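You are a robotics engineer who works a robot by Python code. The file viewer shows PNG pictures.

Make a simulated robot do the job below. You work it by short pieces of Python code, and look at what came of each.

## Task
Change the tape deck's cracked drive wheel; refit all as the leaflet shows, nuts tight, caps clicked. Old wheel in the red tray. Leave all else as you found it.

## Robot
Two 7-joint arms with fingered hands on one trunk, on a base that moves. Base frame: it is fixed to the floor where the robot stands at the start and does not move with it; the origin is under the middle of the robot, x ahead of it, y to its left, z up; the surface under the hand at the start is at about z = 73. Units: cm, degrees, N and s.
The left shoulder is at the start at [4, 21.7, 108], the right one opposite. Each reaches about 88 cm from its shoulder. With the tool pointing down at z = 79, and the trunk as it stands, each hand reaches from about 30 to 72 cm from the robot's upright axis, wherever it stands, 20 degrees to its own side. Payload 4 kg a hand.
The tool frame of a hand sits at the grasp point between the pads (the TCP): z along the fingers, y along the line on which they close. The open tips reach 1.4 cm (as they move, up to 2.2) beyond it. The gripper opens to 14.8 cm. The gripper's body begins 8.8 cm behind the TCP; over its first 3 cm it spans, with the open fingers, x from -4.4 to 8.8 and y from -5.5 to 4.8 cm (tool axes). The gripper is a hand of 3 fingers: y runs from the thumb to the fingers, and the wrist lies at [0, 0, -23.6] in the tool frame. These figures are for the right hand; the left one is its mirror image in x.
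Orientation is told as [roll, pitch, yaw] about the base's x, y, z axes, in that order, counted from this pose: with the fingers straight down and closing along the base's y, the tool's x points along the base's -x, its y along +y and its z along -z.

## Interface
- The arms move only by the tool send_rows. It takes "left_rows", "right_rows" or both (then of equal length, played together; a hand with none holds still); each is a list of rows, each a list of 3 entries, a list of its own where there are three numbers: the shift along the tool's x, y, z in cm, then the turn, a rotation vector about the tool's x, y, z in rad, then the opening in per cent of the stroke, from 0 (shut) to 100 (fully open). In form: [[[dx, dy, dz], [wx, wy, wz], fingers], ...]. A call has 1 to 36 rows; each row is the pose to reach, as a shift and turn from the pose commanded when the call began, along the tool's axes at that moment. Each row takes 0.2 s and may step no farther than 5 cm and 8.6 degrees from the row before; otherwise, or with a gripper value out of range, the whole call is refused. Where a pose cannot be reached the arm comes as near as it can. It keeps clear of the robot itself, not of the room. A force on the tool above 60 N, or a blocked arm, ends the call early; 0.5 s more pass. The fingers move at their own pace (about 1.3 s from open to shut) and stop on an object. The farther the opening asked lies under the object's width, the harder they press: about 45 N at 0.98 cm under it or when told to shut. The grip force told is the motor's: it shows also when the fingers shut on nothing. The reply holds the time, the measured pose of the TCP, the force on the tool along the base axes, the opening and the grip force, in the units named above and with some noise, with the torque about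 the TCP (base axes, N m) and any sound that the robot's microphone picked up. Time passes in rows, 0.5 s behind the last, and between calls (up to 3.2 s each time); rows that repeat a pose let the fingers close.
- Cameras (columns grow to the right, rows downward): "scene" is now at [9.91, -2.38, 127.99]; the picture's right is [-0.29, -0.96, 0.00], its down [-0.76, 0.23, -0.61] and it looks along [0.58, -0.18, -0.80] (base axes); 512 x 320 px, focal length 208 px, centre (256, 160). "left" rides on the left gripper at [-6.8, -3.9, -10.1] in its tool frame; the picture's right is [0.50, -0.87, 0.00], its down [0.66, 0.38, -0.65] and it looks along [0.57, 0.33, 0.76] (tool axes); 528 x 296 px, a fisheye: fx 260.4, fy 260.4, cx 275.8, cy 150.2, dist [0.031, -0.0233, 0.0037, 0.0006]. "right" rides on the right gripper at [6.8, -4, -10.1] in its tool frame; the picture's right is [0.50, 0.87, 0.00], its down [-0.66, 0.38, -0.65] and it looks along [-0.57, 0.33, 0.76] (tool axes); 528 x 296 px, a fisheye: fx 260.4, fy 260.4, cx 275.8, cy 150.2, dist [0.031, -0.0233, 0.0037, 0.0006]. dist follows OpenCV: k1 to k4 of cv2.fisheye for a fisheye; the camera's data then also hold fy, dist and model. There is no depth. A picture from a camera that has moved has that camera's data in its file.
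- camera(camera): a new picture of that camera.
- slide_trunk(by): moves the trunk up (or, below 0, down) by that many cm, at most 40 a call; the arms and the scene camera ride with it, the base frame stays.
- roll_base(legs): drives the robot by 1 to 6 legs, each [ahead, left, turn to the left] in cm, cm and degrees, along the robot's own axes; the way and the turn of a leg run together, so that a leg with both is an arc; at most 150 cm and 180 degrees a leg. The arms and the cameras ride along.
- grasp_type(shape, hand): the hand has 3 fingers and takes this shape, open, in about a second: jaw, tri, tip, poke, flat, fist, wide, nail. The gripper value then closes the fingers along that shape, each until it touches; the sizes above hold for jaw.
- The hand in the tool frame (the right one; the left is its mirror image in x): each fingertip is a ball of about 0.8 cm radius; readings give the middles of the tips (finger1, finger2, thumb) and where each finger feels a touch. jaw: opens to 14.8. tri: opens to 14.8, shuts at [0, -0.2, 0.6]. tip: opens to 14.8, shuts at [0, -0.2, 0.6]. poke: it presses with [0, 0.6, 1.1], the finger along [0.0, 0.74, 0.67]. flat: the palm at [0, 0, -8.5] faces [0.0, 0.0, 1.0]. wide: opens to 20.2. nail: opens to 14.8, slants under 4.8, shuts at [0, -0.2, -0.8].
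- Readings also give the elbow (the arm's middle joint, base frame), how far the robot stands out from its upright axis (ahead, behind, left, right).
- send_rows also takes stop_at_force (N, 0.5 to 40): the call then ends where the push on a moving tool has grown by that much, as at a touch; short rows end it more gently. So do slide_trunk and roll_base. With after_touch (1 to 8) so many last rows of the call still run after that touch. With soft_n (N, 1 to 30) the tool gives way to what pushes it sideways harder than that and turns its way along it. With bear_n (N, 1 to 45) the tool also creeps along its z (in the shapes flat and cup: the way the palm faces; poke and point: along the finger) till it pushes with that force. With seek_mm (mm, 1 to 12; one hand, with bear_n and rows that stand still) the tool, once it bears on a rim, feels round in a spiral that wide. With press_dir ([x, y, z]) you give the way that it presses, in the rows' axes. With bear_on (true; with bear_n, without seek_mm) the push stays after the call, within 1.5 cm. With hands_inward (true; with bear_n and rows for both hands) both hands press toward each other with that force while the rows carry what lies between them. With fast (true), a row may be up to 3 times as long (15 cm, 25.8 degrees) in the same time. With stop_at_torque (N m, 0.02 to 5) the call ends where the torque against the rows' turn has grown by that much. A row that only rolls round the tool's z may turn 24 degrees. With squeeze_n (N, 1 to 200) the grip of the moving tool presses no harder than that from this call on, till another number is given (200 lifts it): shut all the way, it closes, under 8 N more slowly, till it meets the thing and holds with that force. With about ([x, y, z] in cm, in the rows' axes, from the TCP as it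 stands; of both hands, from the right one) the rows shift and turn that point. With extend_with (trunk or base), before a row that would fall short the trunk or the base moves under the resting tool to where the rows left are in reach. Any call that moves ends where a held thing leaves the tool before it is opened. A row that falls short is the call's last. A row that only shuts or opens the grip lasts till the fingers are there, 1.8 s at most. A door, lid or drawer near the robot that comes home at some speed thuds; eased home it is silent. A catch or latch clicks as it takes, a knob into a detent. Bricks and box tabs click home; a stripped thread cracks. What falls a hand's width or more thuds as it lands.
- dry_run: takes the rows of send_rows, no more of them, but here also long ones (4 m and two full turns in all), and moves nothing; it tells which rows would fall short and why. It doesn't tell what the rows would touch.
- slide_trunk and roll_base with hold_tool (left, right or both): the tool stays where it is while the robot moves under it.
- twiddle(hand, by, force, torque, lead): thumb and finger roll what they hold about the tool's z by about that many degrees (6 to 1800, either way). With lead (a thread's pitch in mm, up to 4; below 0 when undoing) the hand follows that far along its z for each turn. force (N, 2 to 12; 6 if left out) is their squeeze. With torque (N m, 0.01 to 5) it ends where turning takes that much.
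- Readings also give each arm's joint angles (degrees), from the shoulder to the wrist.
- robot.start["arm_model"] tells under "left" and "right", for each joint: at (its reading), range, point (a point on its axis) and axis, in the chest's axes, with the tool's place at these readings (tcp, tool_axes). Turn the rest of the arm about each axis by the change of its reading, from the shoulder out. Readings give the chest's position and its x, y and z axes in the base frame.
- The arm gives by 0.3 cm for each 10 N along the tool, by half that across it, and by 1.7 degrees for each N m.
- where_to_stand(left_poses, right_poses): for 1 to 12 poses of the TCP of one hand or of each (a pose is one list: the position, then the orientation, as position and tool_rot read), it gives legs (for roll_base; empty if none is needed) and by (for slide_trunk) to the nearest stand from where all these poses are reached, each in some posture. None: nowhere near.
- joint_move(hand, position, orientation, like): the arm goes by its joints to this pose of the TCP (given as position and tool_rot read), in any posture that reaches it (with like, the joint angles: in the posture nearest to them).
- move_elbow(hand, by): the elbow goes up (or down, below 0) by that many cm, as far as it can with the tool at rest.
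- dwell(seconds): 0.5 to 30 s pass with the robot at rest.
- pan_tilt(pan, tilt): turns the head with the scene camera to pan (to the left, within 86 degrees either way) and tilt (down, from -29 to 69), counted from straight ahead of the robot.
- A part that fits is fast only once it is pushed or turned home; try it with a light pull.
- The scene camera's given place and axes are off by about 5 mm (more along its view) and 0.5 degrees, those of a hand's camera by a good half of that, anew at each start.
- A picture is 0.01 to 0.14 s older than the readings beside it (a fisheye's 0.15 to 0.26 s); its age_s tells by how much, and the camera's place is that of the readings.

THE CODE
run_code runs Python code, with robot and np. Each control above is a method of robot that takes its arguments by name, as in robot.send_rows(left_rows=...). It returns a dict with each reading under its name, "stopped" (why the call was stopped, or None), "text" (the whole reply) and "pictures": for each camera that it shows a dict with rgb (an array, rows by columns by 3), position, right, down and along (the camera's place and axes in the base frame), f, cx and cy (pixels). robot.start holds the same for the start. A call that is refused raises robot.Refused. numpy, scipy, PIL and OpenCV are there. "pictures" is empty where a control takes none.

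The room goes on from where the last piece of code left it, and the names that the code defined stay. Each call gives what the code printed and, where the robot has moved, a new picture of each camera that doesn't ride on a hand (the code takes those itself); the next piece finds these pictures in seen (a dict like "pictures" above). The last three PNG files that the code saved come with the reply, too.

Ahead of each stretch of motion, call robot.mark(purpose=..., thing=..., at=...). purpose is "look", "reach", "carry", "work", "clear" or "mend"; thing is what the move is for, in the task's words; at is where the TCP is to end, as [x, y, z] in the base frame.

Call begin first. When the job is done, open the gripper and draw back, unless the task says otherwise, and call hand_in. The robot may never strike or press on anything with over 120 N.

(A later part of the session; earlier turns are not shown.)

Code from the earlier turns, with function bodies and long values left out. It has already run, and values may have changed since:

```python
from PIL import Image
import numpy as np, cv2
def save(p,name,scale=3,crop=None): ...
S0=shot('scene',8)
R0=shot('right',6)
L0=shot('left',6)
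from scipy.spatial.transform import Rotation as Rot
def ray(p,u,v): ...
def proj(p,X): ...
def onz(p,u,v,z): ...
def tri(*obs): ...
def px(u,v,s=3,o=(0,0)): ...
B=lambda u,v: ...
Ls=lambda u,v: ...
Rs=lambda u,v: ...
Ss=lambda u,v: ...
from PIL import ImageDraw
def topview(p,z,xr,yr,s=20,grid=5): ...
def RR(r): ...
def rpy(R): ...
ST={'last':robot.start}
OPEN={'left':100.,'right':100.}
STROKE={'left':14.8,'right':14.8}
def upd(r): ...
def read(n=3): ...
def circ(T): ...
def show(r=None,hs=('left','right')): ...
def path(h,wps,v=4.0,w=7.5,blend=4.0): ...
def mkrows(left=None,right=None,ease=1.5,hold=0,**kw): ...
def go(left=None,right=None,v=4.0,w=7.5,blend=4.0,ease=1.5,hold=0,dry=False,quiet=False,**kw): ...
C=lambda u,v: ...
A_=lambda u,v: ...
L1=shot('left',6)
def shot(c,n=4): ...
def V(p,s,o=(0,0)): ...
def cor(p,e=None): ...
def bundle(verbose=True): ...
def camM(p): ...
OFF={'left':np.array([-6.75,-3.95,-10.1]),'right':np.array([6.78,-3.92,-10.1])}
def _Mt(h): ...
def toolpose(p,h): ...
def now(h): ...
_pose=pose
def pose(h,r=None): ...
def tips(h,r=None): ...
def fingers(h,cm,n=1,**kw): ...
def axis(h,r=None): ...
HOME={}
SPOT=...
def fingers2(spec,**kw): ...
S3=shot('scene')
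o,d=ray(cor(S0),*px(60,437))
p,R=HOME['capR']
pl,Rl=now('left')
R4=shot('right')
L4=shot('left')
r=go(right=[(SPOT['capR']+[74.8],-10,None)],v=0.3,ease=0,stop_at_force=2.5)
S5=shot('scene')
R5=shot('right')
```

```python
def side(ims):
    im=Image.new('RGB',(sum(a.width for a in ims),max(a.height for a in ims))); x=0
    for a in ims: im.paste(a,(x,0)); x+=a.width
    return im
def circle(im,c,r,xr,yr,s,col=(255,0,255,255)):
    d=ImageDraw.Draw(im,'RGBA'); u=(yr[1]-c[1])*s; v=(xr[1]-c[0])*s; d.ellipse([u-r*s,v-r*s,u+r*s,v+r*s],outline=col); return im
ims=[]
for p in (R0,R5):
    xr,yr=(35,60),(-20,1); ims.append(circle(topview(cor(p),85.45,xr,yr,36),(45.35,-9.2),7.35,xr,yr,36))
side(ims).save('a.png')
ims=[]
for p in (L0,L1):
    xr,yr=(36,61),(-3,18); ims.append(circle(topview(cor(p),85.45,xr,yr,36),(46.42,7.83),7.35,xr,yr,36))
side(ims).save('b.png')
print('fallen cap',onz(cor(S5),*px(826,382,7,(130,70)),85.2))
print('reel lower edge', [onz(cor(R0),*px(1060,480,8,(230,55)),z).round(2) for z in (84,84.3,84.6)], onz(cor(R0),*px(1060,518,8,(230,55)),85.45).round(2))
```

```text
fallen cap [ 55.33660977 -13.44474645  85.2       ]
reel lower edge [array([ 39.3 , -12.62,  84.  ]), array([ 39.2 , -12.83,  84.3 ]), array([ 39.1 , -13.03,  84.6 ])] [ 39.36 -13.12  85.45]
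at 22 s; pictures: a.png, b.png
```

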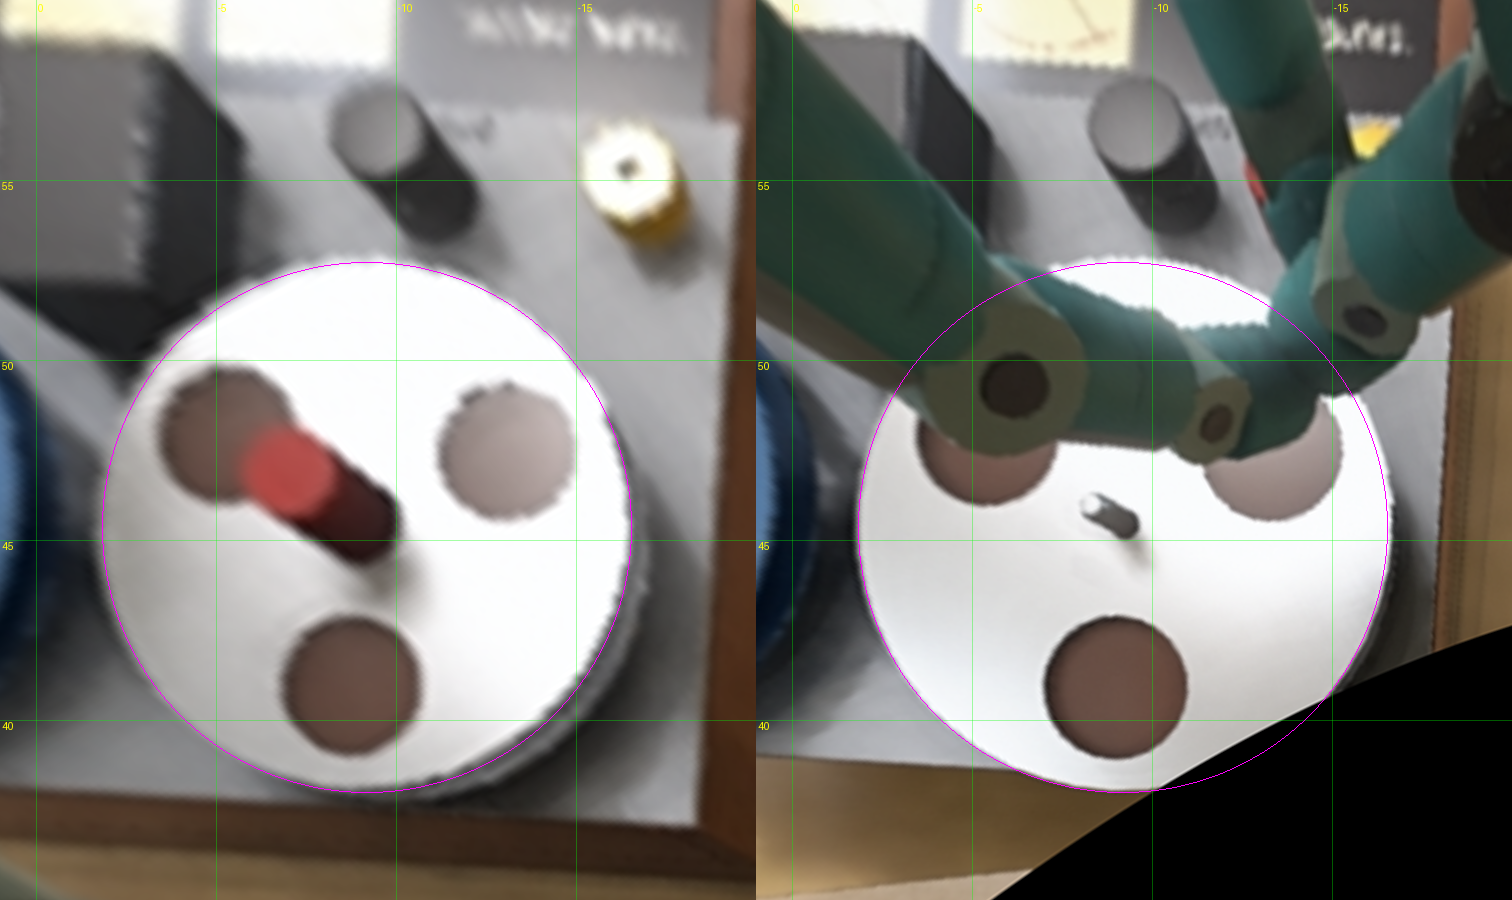

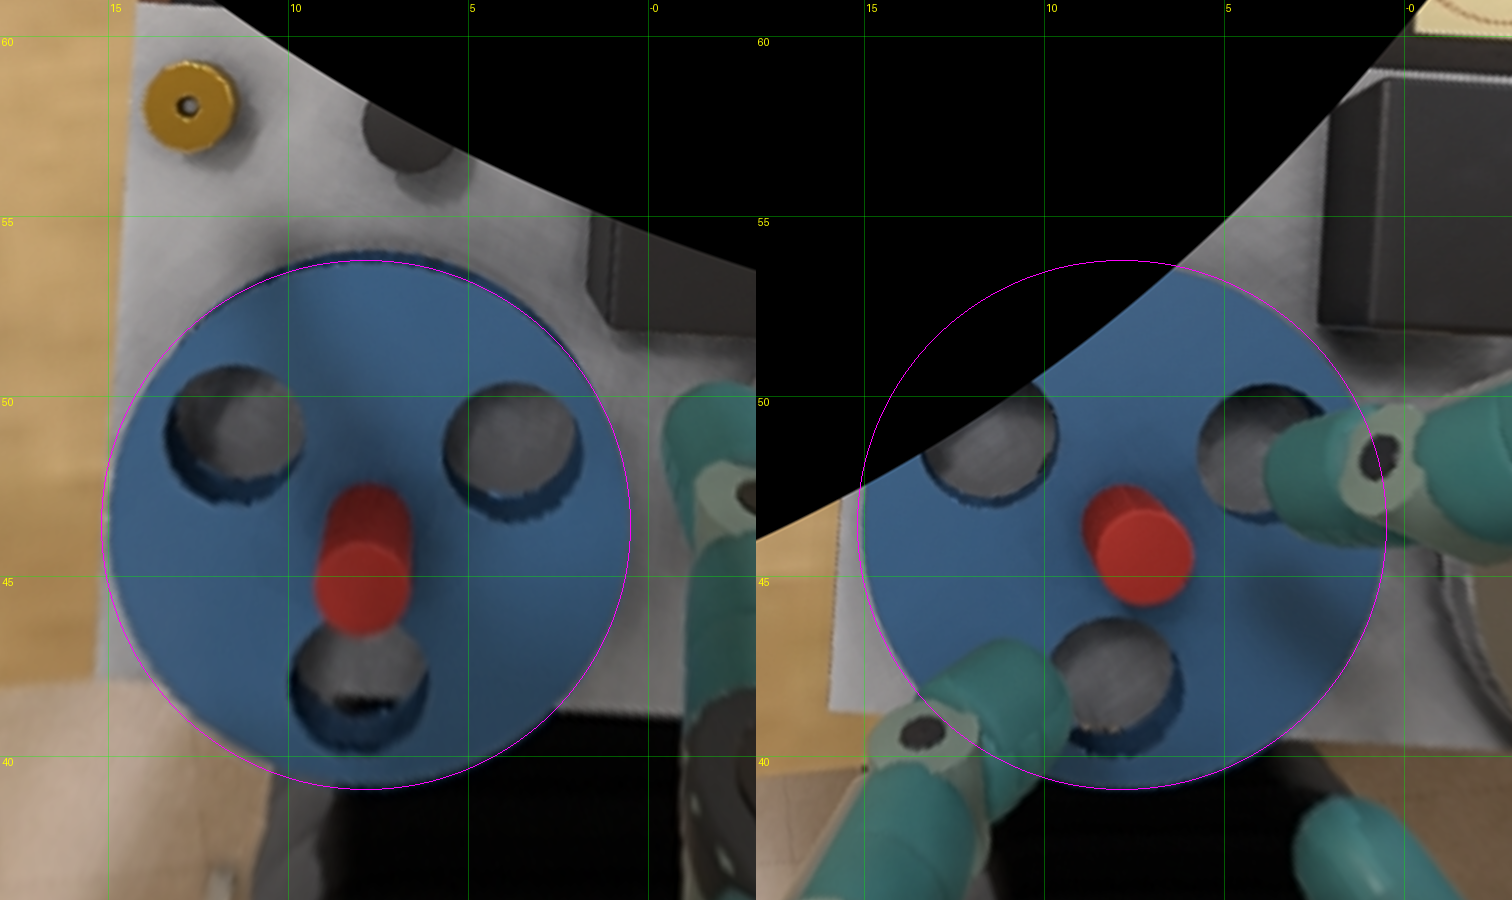

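```python
def shape(h,s):
    r=upd(robot.grasp_type(shape=s,hand=h)); OPEN[h]=100.; STROKE[h]=20.2 if s=='wide' else 14.8; show(r,[h]); return r
_go=go
def go(*a,allow=False,**k):
    r=_go(*a,**k)
    if r.get('stopped') and not k.get('dry') and not allow and 'as was asked' not in r['stopped']: raise RuntimeError(r['stopped'])
    return r
robot.mark(purpose='reach',thing='white reel',at=[45.35,-9.2,85.6])
shape('right','wide')
r=go(right=[([45.35,-9.2,88.8],-10,16.8)],v=3)
print(tips('right').round(2),now('right')[0]); save(shot('right'),'a.png')
```

```text
t 23.0 stopped: None
  right [46.77, -15.99, 91.18] [0.1, 0.3, -9.8] F [-0.4, 0.0, -0.4] M [0.02, -0.02, 0.0] w 18.83 g 0.0 tips [[8.83, 5.28, -0.51], [-9.11, 5.26, -0.76], [0.05, -10.34, -0.82]]
t 24.6 stopped: None
  right [45.32, -9.4, 88.74] [0.0, 0.3, -9.8] F [-0.5, 0.4, 0.1] M [-0.03, -0.03, -0.01] w 15.31 g 0.1 tips [[6.65, 3.91, 0.54], [-6.81, 3.9, 0.47], [0.01, -8.54, 0.3]]
  | right joints allow a turn about the tool's z of: [60.0, -320.0]
[[ 39.43  -4.41  88.23]
 [ 52.69  -6.72  88.23]
 [ 43.86 -17.81  88.44]] [45.27190902 -9.43076013 88.95300035]
at 25 s; pictures: scene, a.png
```

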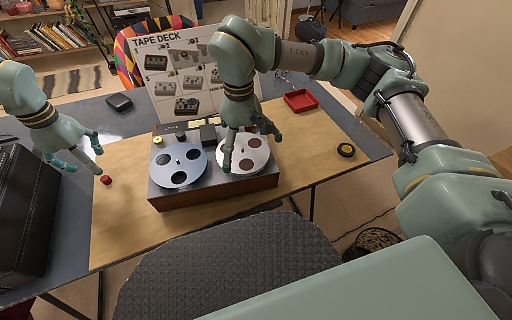

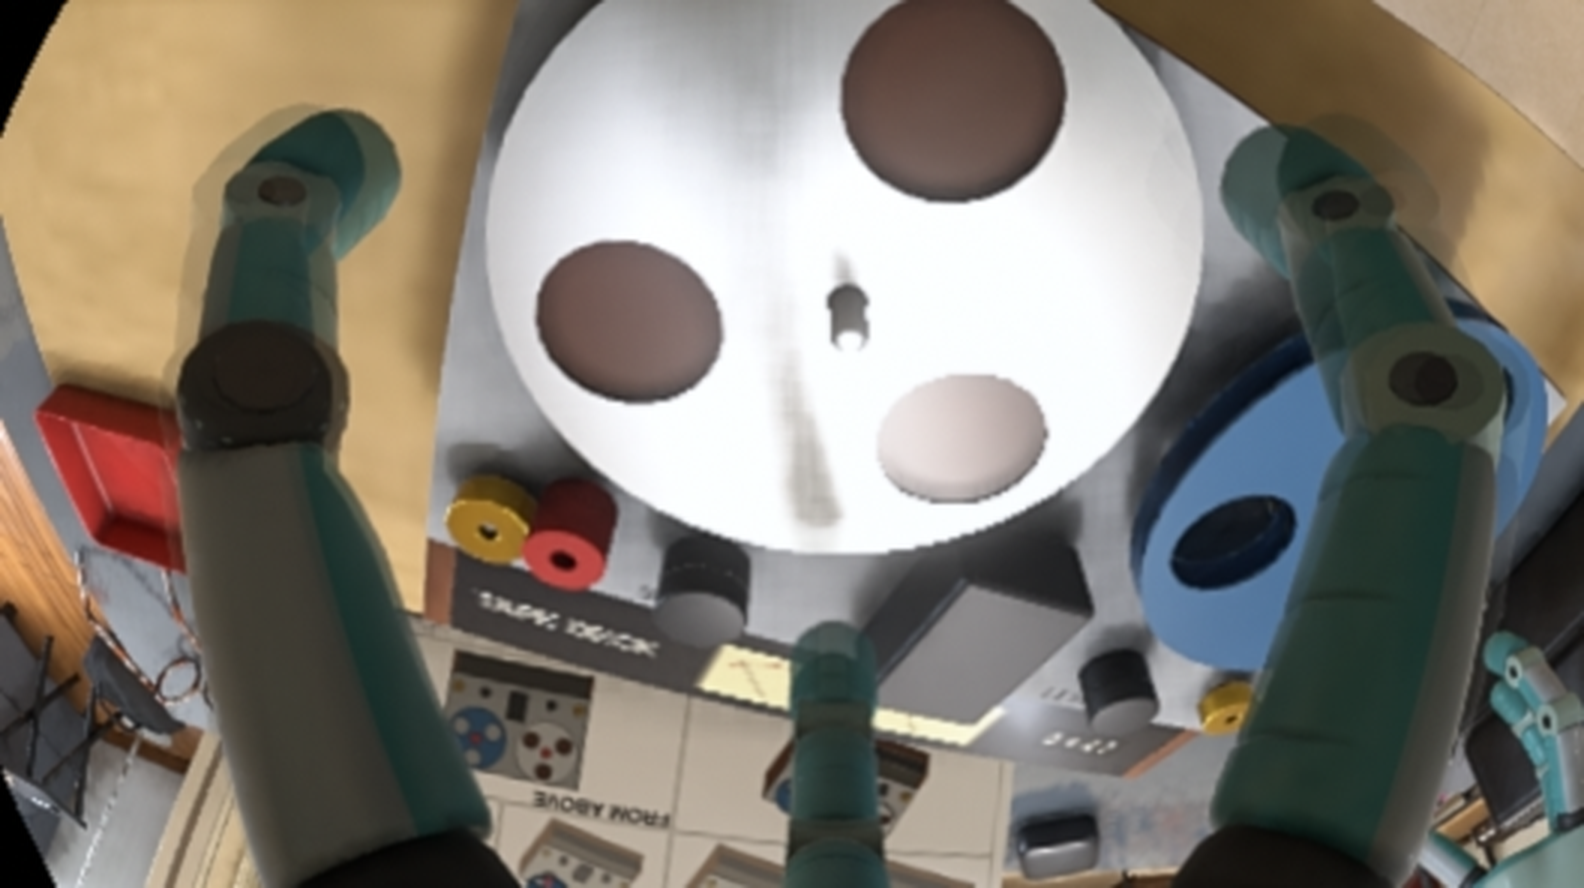

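```python
def tipsnow(h):
    r=robot.dry_run(**{h+'_rows':[[[0,0,0],[0,0,0],OPEN[h]]]})
    T=np.array(r[h+' fingertips at the last pose, as now bent (base frame)']); c,rad=circ(T)
    print(h,'tips',T.tolist(),'centre',c.round(2),'dia',round(2*(rad-0.8),2)); return T
tipsnow('right'); print(now('right')[0])
R6=shot('right'); save(R6,'a.png')
```

```text
right tips [[38.5, -3.5, 88.6], [53.7, -6.3, 88.6], [43.8, -18.4, 88.7]] centre [45.25 -9.49] dia 16.46
[45.27909783 -9.4169961  88.9519648 ]
at 25 s; pictures: scene, a.png
```

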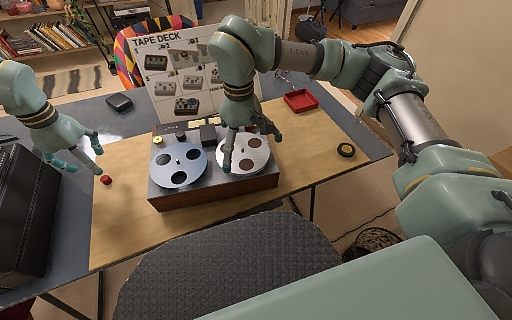

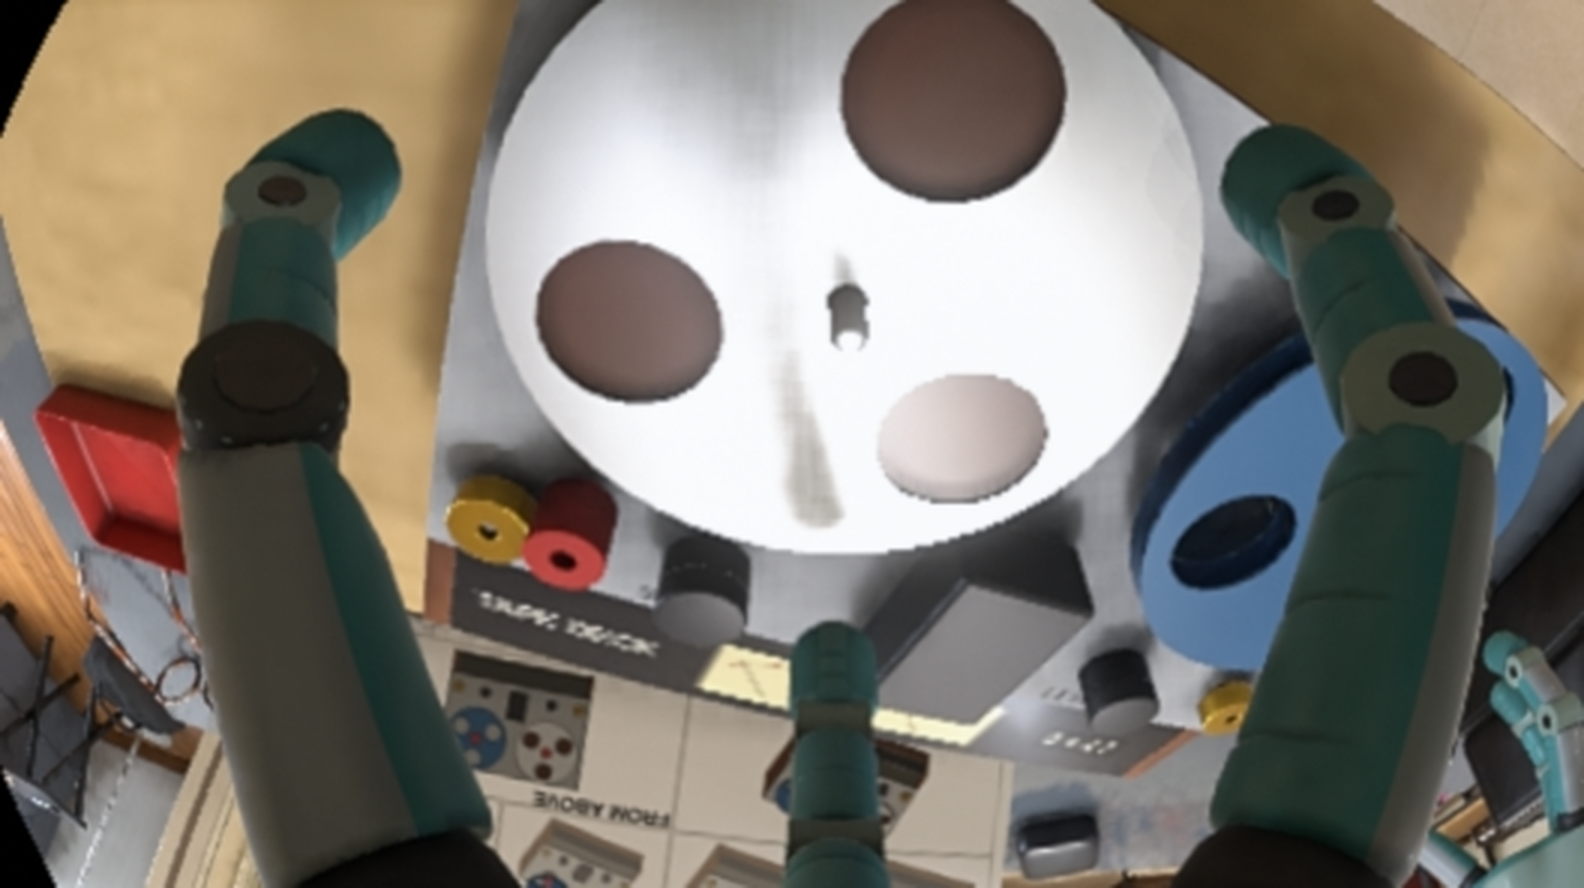

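```python
p=shot('right',1); print(p['age_s'])
im=Image.fromarray(p['rgb']).resize((528*3,296*3),Image.LANCZOS); d=ImageDraw.Draw(im)
for T,col in ((tipsnow('right'),'yellow'),(tips('right'),'red')):
    for u,v in proj(cor(p),T): d.ellipse([(u+.5)*3-6,(v+.5)*3-6,(u+.5)*3+6,(v+.5)*3+6],fill=col)
im.save('a.png')
print(robot.dry_run(right_rows=[[[0,0,0],[0,0,0],OPEN['right']]])['text'],OPEN)
```

```text
0.216
right tips [[38.5, -3.5, 88.6], [53.7, -6.3, 88.6], [43.8, -18.4, 88.7]] centre [45.25 -9.49] dia 16.46
every row is in reach
right fingertips at the last pose, as now bent (base frame): [[38.5, -3.5, 88.6], [53.7, -6.3, 88.6], [43.8, -18.4, 88.7]] {'left': 100.0, 'right': 83.17}
at 25 s; pictures: scene, a.png
```

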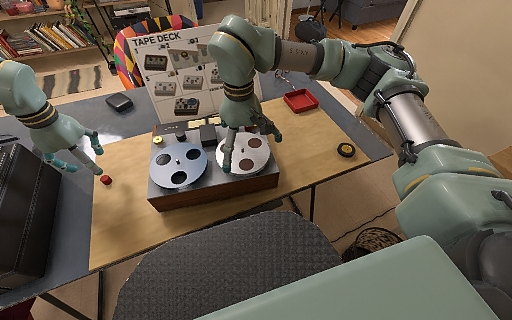

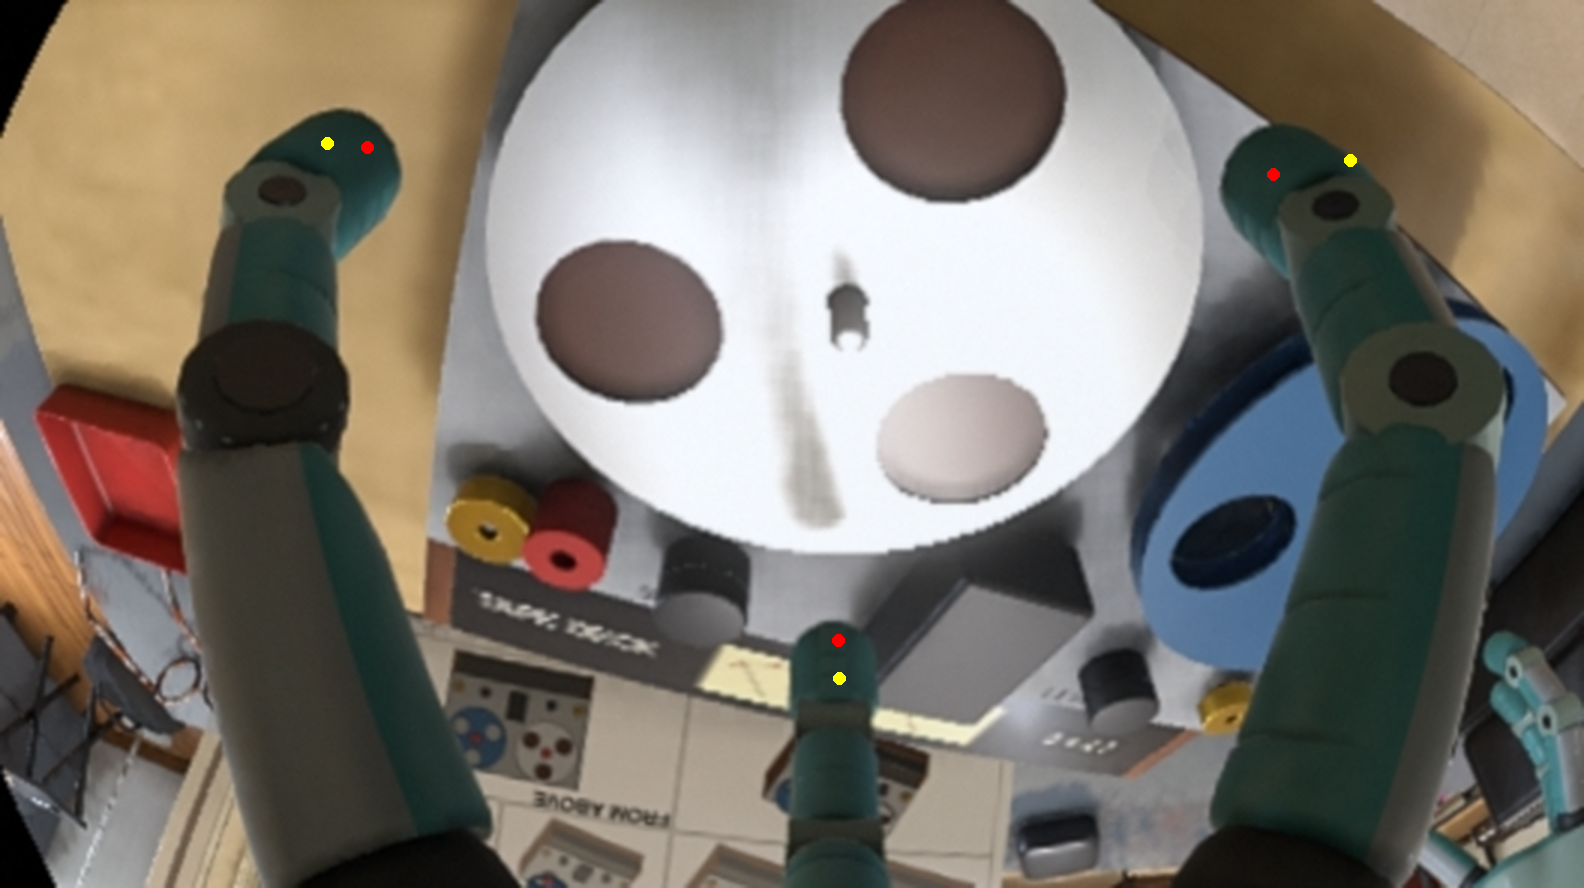

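```python
OFF['left'][2]=-10.17; OFF['right'][2]=-10.2
robot.mark(purpose='reach',thing='white reel',at=[45.35,-9.2,85.6])
r=go(right=[([45.35,-9.2,85.6],-10,16.8)],v=0.5,ease=1,stop_at_force=4)
print(tips('right').round(2),now('right')[0]); save(shot('right'),'a.png')
```

```text
t 26.8 stopped: None
  right [45.5, -9.07, 85.51] [-0.2, -0.2, -9.8] F [-0.3, 0.7, -0.7] M [0.0, -0.01, 0.0] w 16.68 g 0.1 tips [[8.0, 4.53, 0.04], [-7.88, 4.62, -0.05], [-0.05, -9.23, 0.06]]
  | right joints allow a turn about the tool's z of: [50.0, -320.0]
[[ 38.39  -3.24  85.43]
 [ 54.05  -5.86  85.57]
 [ 43.98 -18.17  85.48]] [45.46458178 -9.10806669 85.48853596]
at 27 s; pictures: scene, a.png
```

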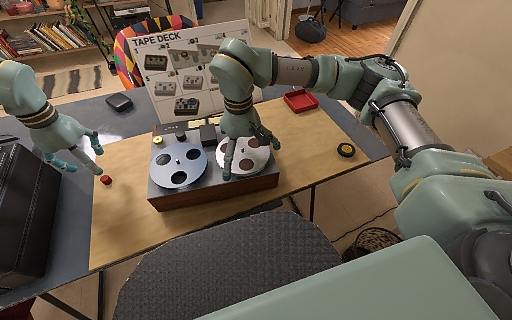

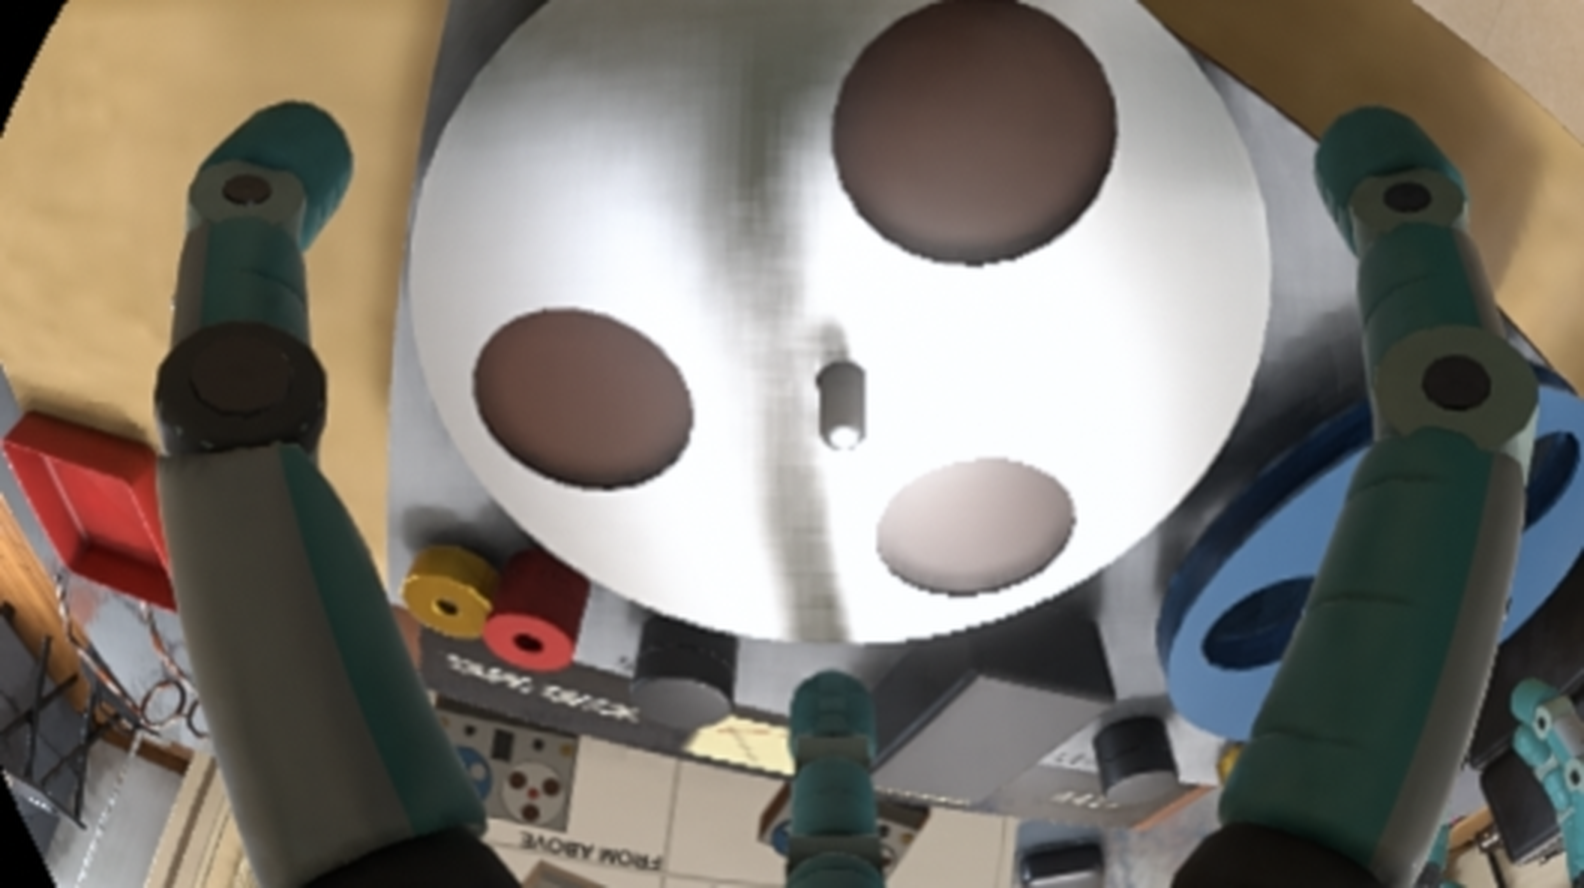

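```python
CMD={}
def meas(h,r=None):
    r=r or ST['last']; a,A=_pose(h,r); b,Bq=now(h); return (a+b)/2,Rot.concatenate([A,Bq]).mean()
for h in OFF: CMD[h]=meas(h)
def pose(h,r=None): return _pose(h,r) if r is not None else CMD[h]
def track(r,rows,gain):
    for h in OFF:
        m,M=meas(h,r); p,R=CMD[h]
        if h+'_rows' in rows:
            if r.get('stopped') or gain>=1: CMD[h]=(m,M); continue
            d,w,_=rows[h+'_rows'][-1]; p=p+R.apply(d); R=R*Rot.from_rotvec(w)
        F=np.linalg.norm(r[h+'_wrist_force']); g=gain if F<3 else 0
        CMD[h]=(p+g*(m-p),R*Rot.from_rotvec(g*(R.inv()*M).as_rotvec()))
def send(rows,gain=0.4,**kw):
    r=upd(robot.send_rows(**rows,**kw))
    for h in OFF:
        if h+'_rows' in rows: OPEN[h]=rows[h+'_rows'][-1][2]
    if any(k in kw for k in ('bear_n','soft_n','seek_mm','after_touch')): gain=1
    track(r,rows,gain); show(r,[h for h in OFF if h+'_rows' in rows]); return r
def go(left=None,right=None,v=4.0,w=7.5,blend=4.0,ease=1.5,hold=0,dry=False,allow=False,**kw):
    rows=mkrows(left,right,ease=ease,hold=hold,v=v,w=w,blend=blend)
    if dry:
        r=robot.dry_run(**rows); print(len(list(rows.values())[0]),'rows;',r['text'][:600]); return r
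    r=send(rows,gain=0.4 if (v<=1 or hold>=2) else 0.0,**kw)
    if r.get('stopped') and not allow and 'as was asked' not in r['stopped']: raise RuntimeError(r['stopped'])
    return r
def fing(spec,n=1,**kw):
    return send({x+'_rows':[[[0,0,0],[0,0,0],float(np.clip(100*cm/STROKE[x],0,100))]]*n for x,cm in spec.items()},**kw)
def axis(h,r=None):
    r=r or ST['last']; c,rad=circ(r[h+'_fingertips']); p,R=meas(h,r); z=np.mean(np.array(r[h+'_fingertips'])[:,2])
    X=p+R.apply([c[0],c[1],z]); print(h,'TCP',p.round(2),rpy(R).round(1),'centre in tool',c.round(2),'dia',round(2*(rad-0.8),2),'axis',X.round(2)); return X,c
r=fing({'right':0},squeeze_n=12)
axis('right'); HOME['reelR']=meas('right'); R7=shot('right'); save(R7,'a.png')
```

```text
t 28.6 stopped: None
  right [45.48, -9.04, 85.47] [-0.2, -0.2, -9.8] F [0.6, 0.7, -0.8] M [-0.07, 0.0, -0.04] w 14.21 g 12.1 tips [[6.77, 3.78, 0.57], [-6.61, 3.81, 0.69], [-0.05, -7.82, 0.69]]
  | left_mean force: [-0.2, 0.05, 0.14]
  | right_mean force: [-0.1, 0.18, 0.03]
  | right_touch: [[6.32, 3.64, 0.29], [-6.34, 3.57, 0.23], [-0.05, -7.3, 0.16]]
  | right joints allow a turn about the tool's z of: [50.0, -320.0]
right TCP [45.47 -9.06 85.46] [-0.2 -0.2 -9.9] centre in tool [ 0.07 -0.09] dia 13.87 axis [45.38 -9.13 84.81]
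at 29 s; pictures: scene, a.png
```

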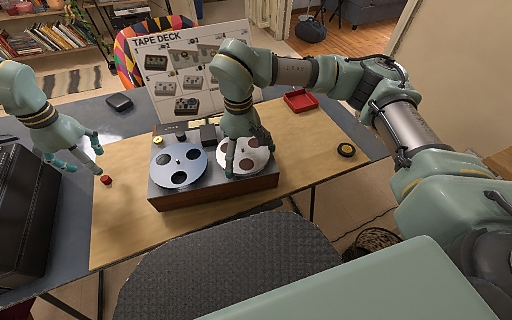

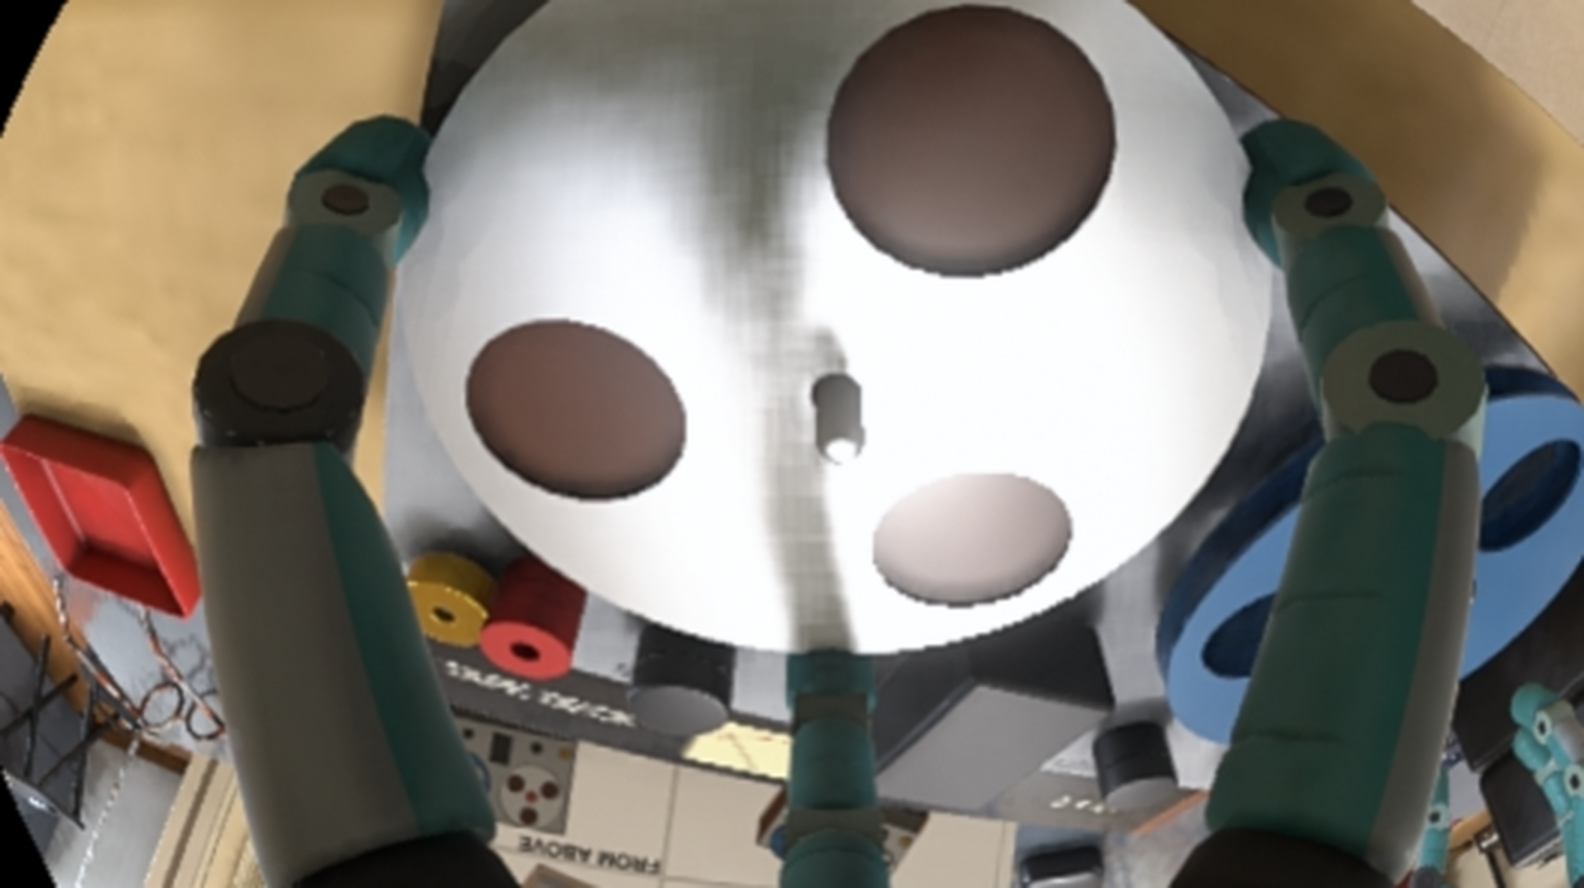

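```python
p,R=CMD['right']
robot.mark(purpose='carry',thing='white reel',at=SPOT['reelR']+[75.2])
r=go(right=[(p+[0,0,4.6],None,None)],v=0.5,ease=1,stop_at_force=10)
axis('right'); R8=shot('right'); save(R8,'a.png'); save(shot('scene'),'b.png',7,(130,70,370,230))
```

```text
t 31.3 stopped: None
  right [45.43, -9.22, 90.05] [-0.2, -0.2, -9.8] F [0.8, 0.2, -1.5] M [-0.02, 0.01, 0.0] w 14.2 g 12.2 tips [[6.7, 3.66, 0.61], [-6.63, 3.63, 0.76], [0.02, -7.97, 0.67]]
  | right_touch: [[6.25, 3.52, 0.3], [-6.3, 3.3, 0.39], [0.01, -7.38, 0.18]]
  | right joints allow a turn about the tool's z of: [60.0, -320.0]
right TCP [45.38 -9.15 90.03] [-0.2 -0.2 -9.9] centre in tool [ 0.04 -0.25] dia 13.84 axis [45.3  -9.4  89.35]
at 31 s; pictures: scene, a.png, b.png
```

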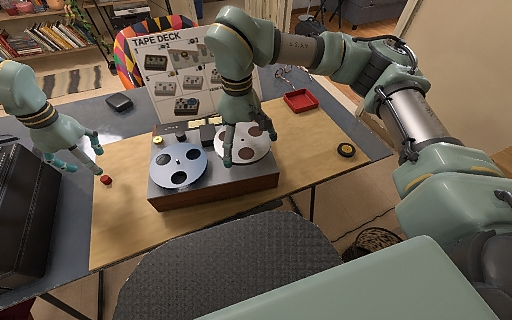

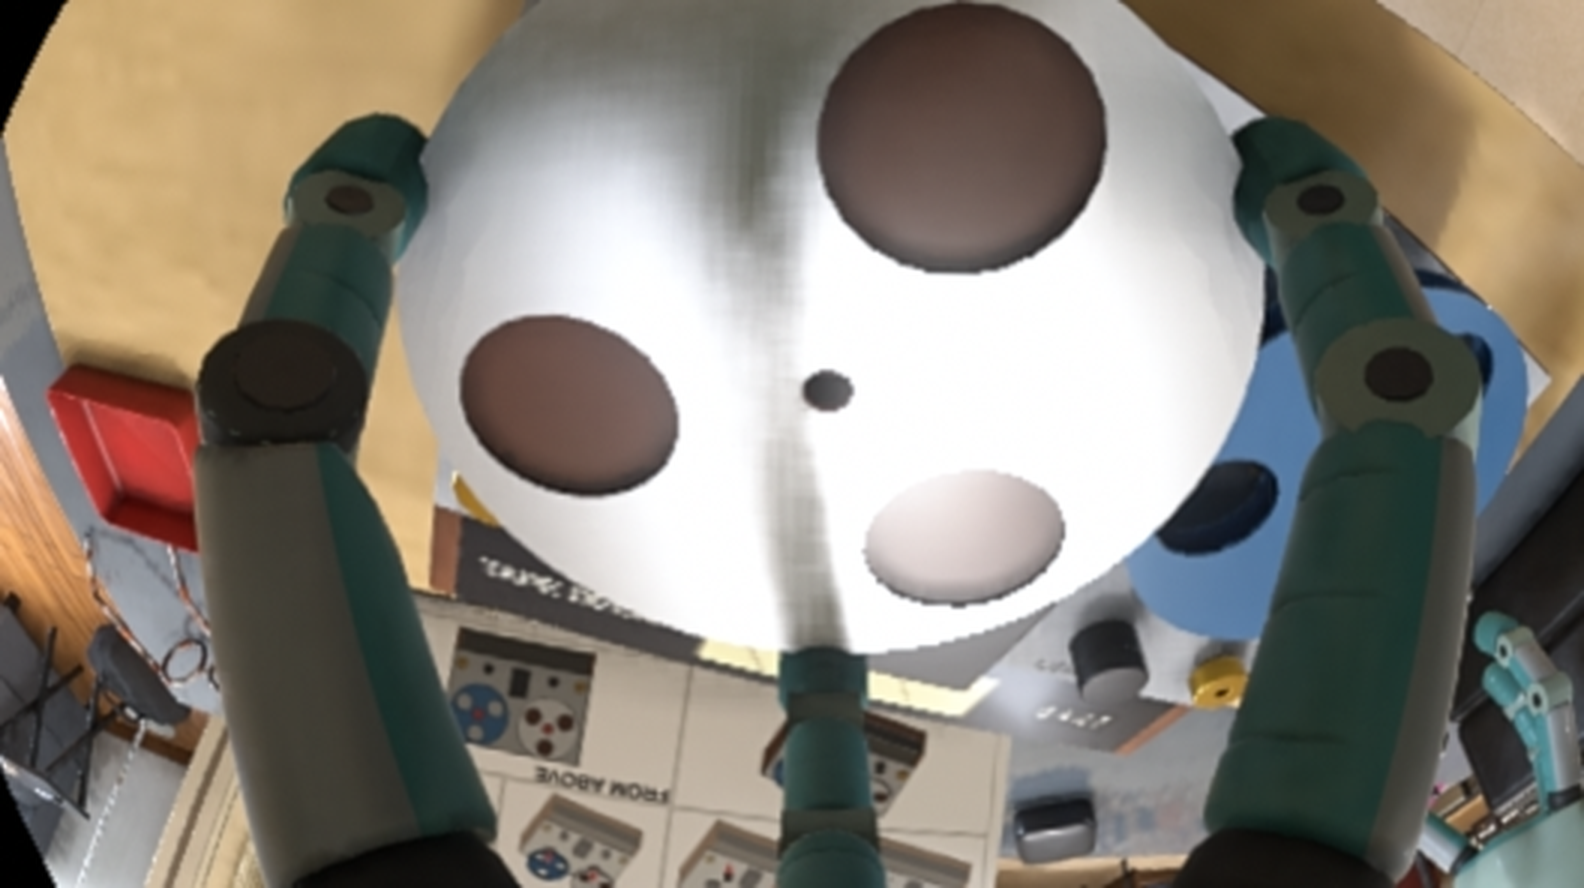

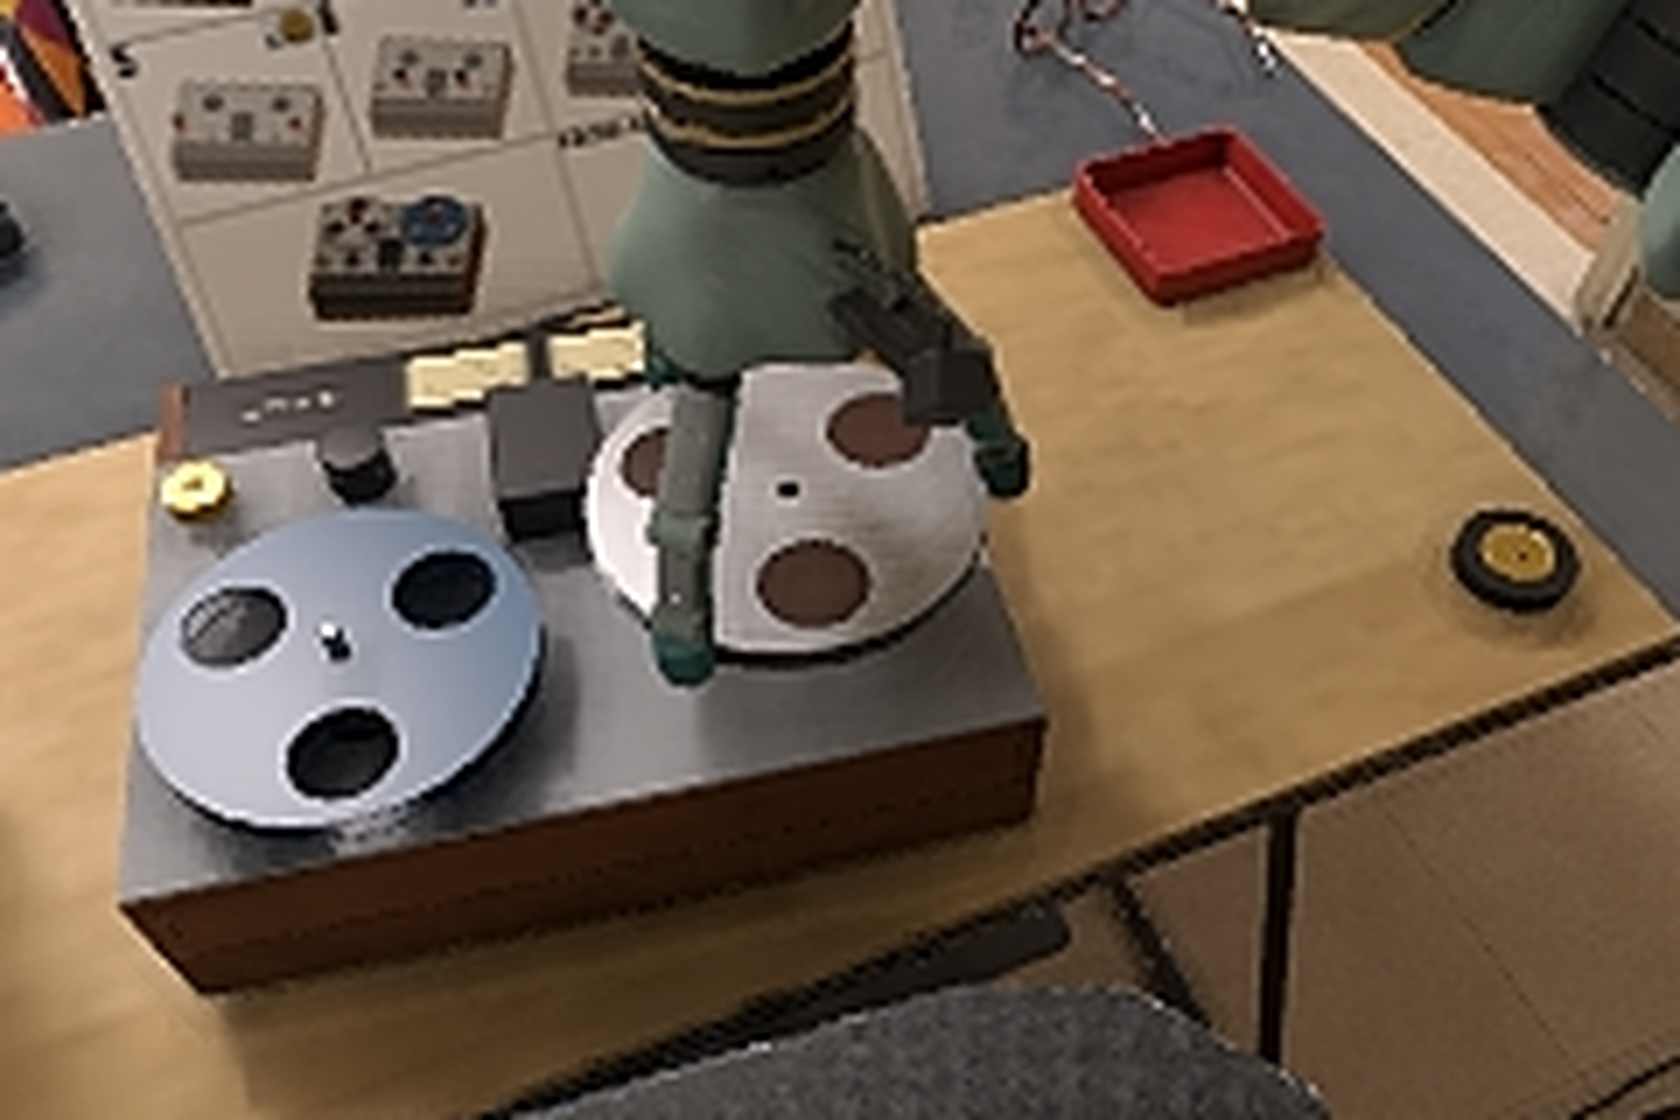

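```python
OPEN['left']=100*6/14.8
robot.mark(purpose='carry',thing='white reel',at=SPOT['reelR']+[75.4])
r=go(right=[([46,-28.5,90],-10,None),(SPOT['reelR']+[76.5],-10,None)],left=[([53,27,91.5],65,8),([46.42,7.83,90.5],65,14.8)],v=3,blend=5,ease=2)
r=go(right=[(SPOT['reelR']+[74.6],-10,None)],v=0.25,ease=0,stop_at_force=2.5)
axis('right'); save(shot('right'),'a.png'); L6=shot('left'); save(L6,'b.png')
```

```text
t 35.3 stopped: None
  left [46.38, 7.7, 90.46] [-0.3, -0.1, 64.9] F [-0.7, -0.2, -0.6] M [-0.01, 0.01, -0.01] w 14.81 g 0.0 tips [[-7.1, 4.06, 0.56], [7.14, 4.05, 0.68], [0.0, -8.25, 0.63]]
  right [46.09, -28.62, 76.31] [0.5, -0.2, -9.8] F [-0.4, -0.2, -2.2] M [0.02, -0.02, 0.0] w 14.3 g 12.0 tips [[6.82, 3.55, 0.7], [-6.66, 3.56, 0.62], [-0.04, -8.0, 0.62]]
  | right_touch: [[6.28, 3.39, 0.31], [-6.27, 3.29, 0.43], [-0.04, -7.37, 0.16]]
  | left joints allow a turn about the tool's z of: [190.0, -180.0]
  | right joints allow a turn about the tool's z of: [70.0, -310.0]
t 36.9 stopped: stopped in row 6 (right hand): the force on the tool changed by as much as was asked; the commanded pose now lies on the row's line, as far along as the tool got
  right [46.11, -28.66, 75.64] [0.2, -0.1, -10.0] F [0.3, 0.7, -2.2] M [-0.06, 0.04, -0.01] w 14.28 g 12.3 tips [[6.82, 3.55, 0.7], [-6.66, 3.56, 0.62], [-0.03, -8.07, 0.67]]
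  | right_touch: [[6.35, 3.25, 0.22], [-6.29, 3.28, 0.37], [0.07, -7.5, 0.26]]
  | right joints allow a turn about the tool's z of: [70.0, -310.0]
  | stopped in row 6 (right hand): the force on the tool changed by as much as was asked; the commanded pose now lies on the row's line, as far along as the tool got
right TCP [ 46.01 -28.63  75.68] [  0.3  -0.1 -10. ] centre in tool [ 0.08 -0.3 ] dia 13.93 axis [ 45.88 -28.92  75.01]
at 37 s; pictures: scene, a.png, b.png
```

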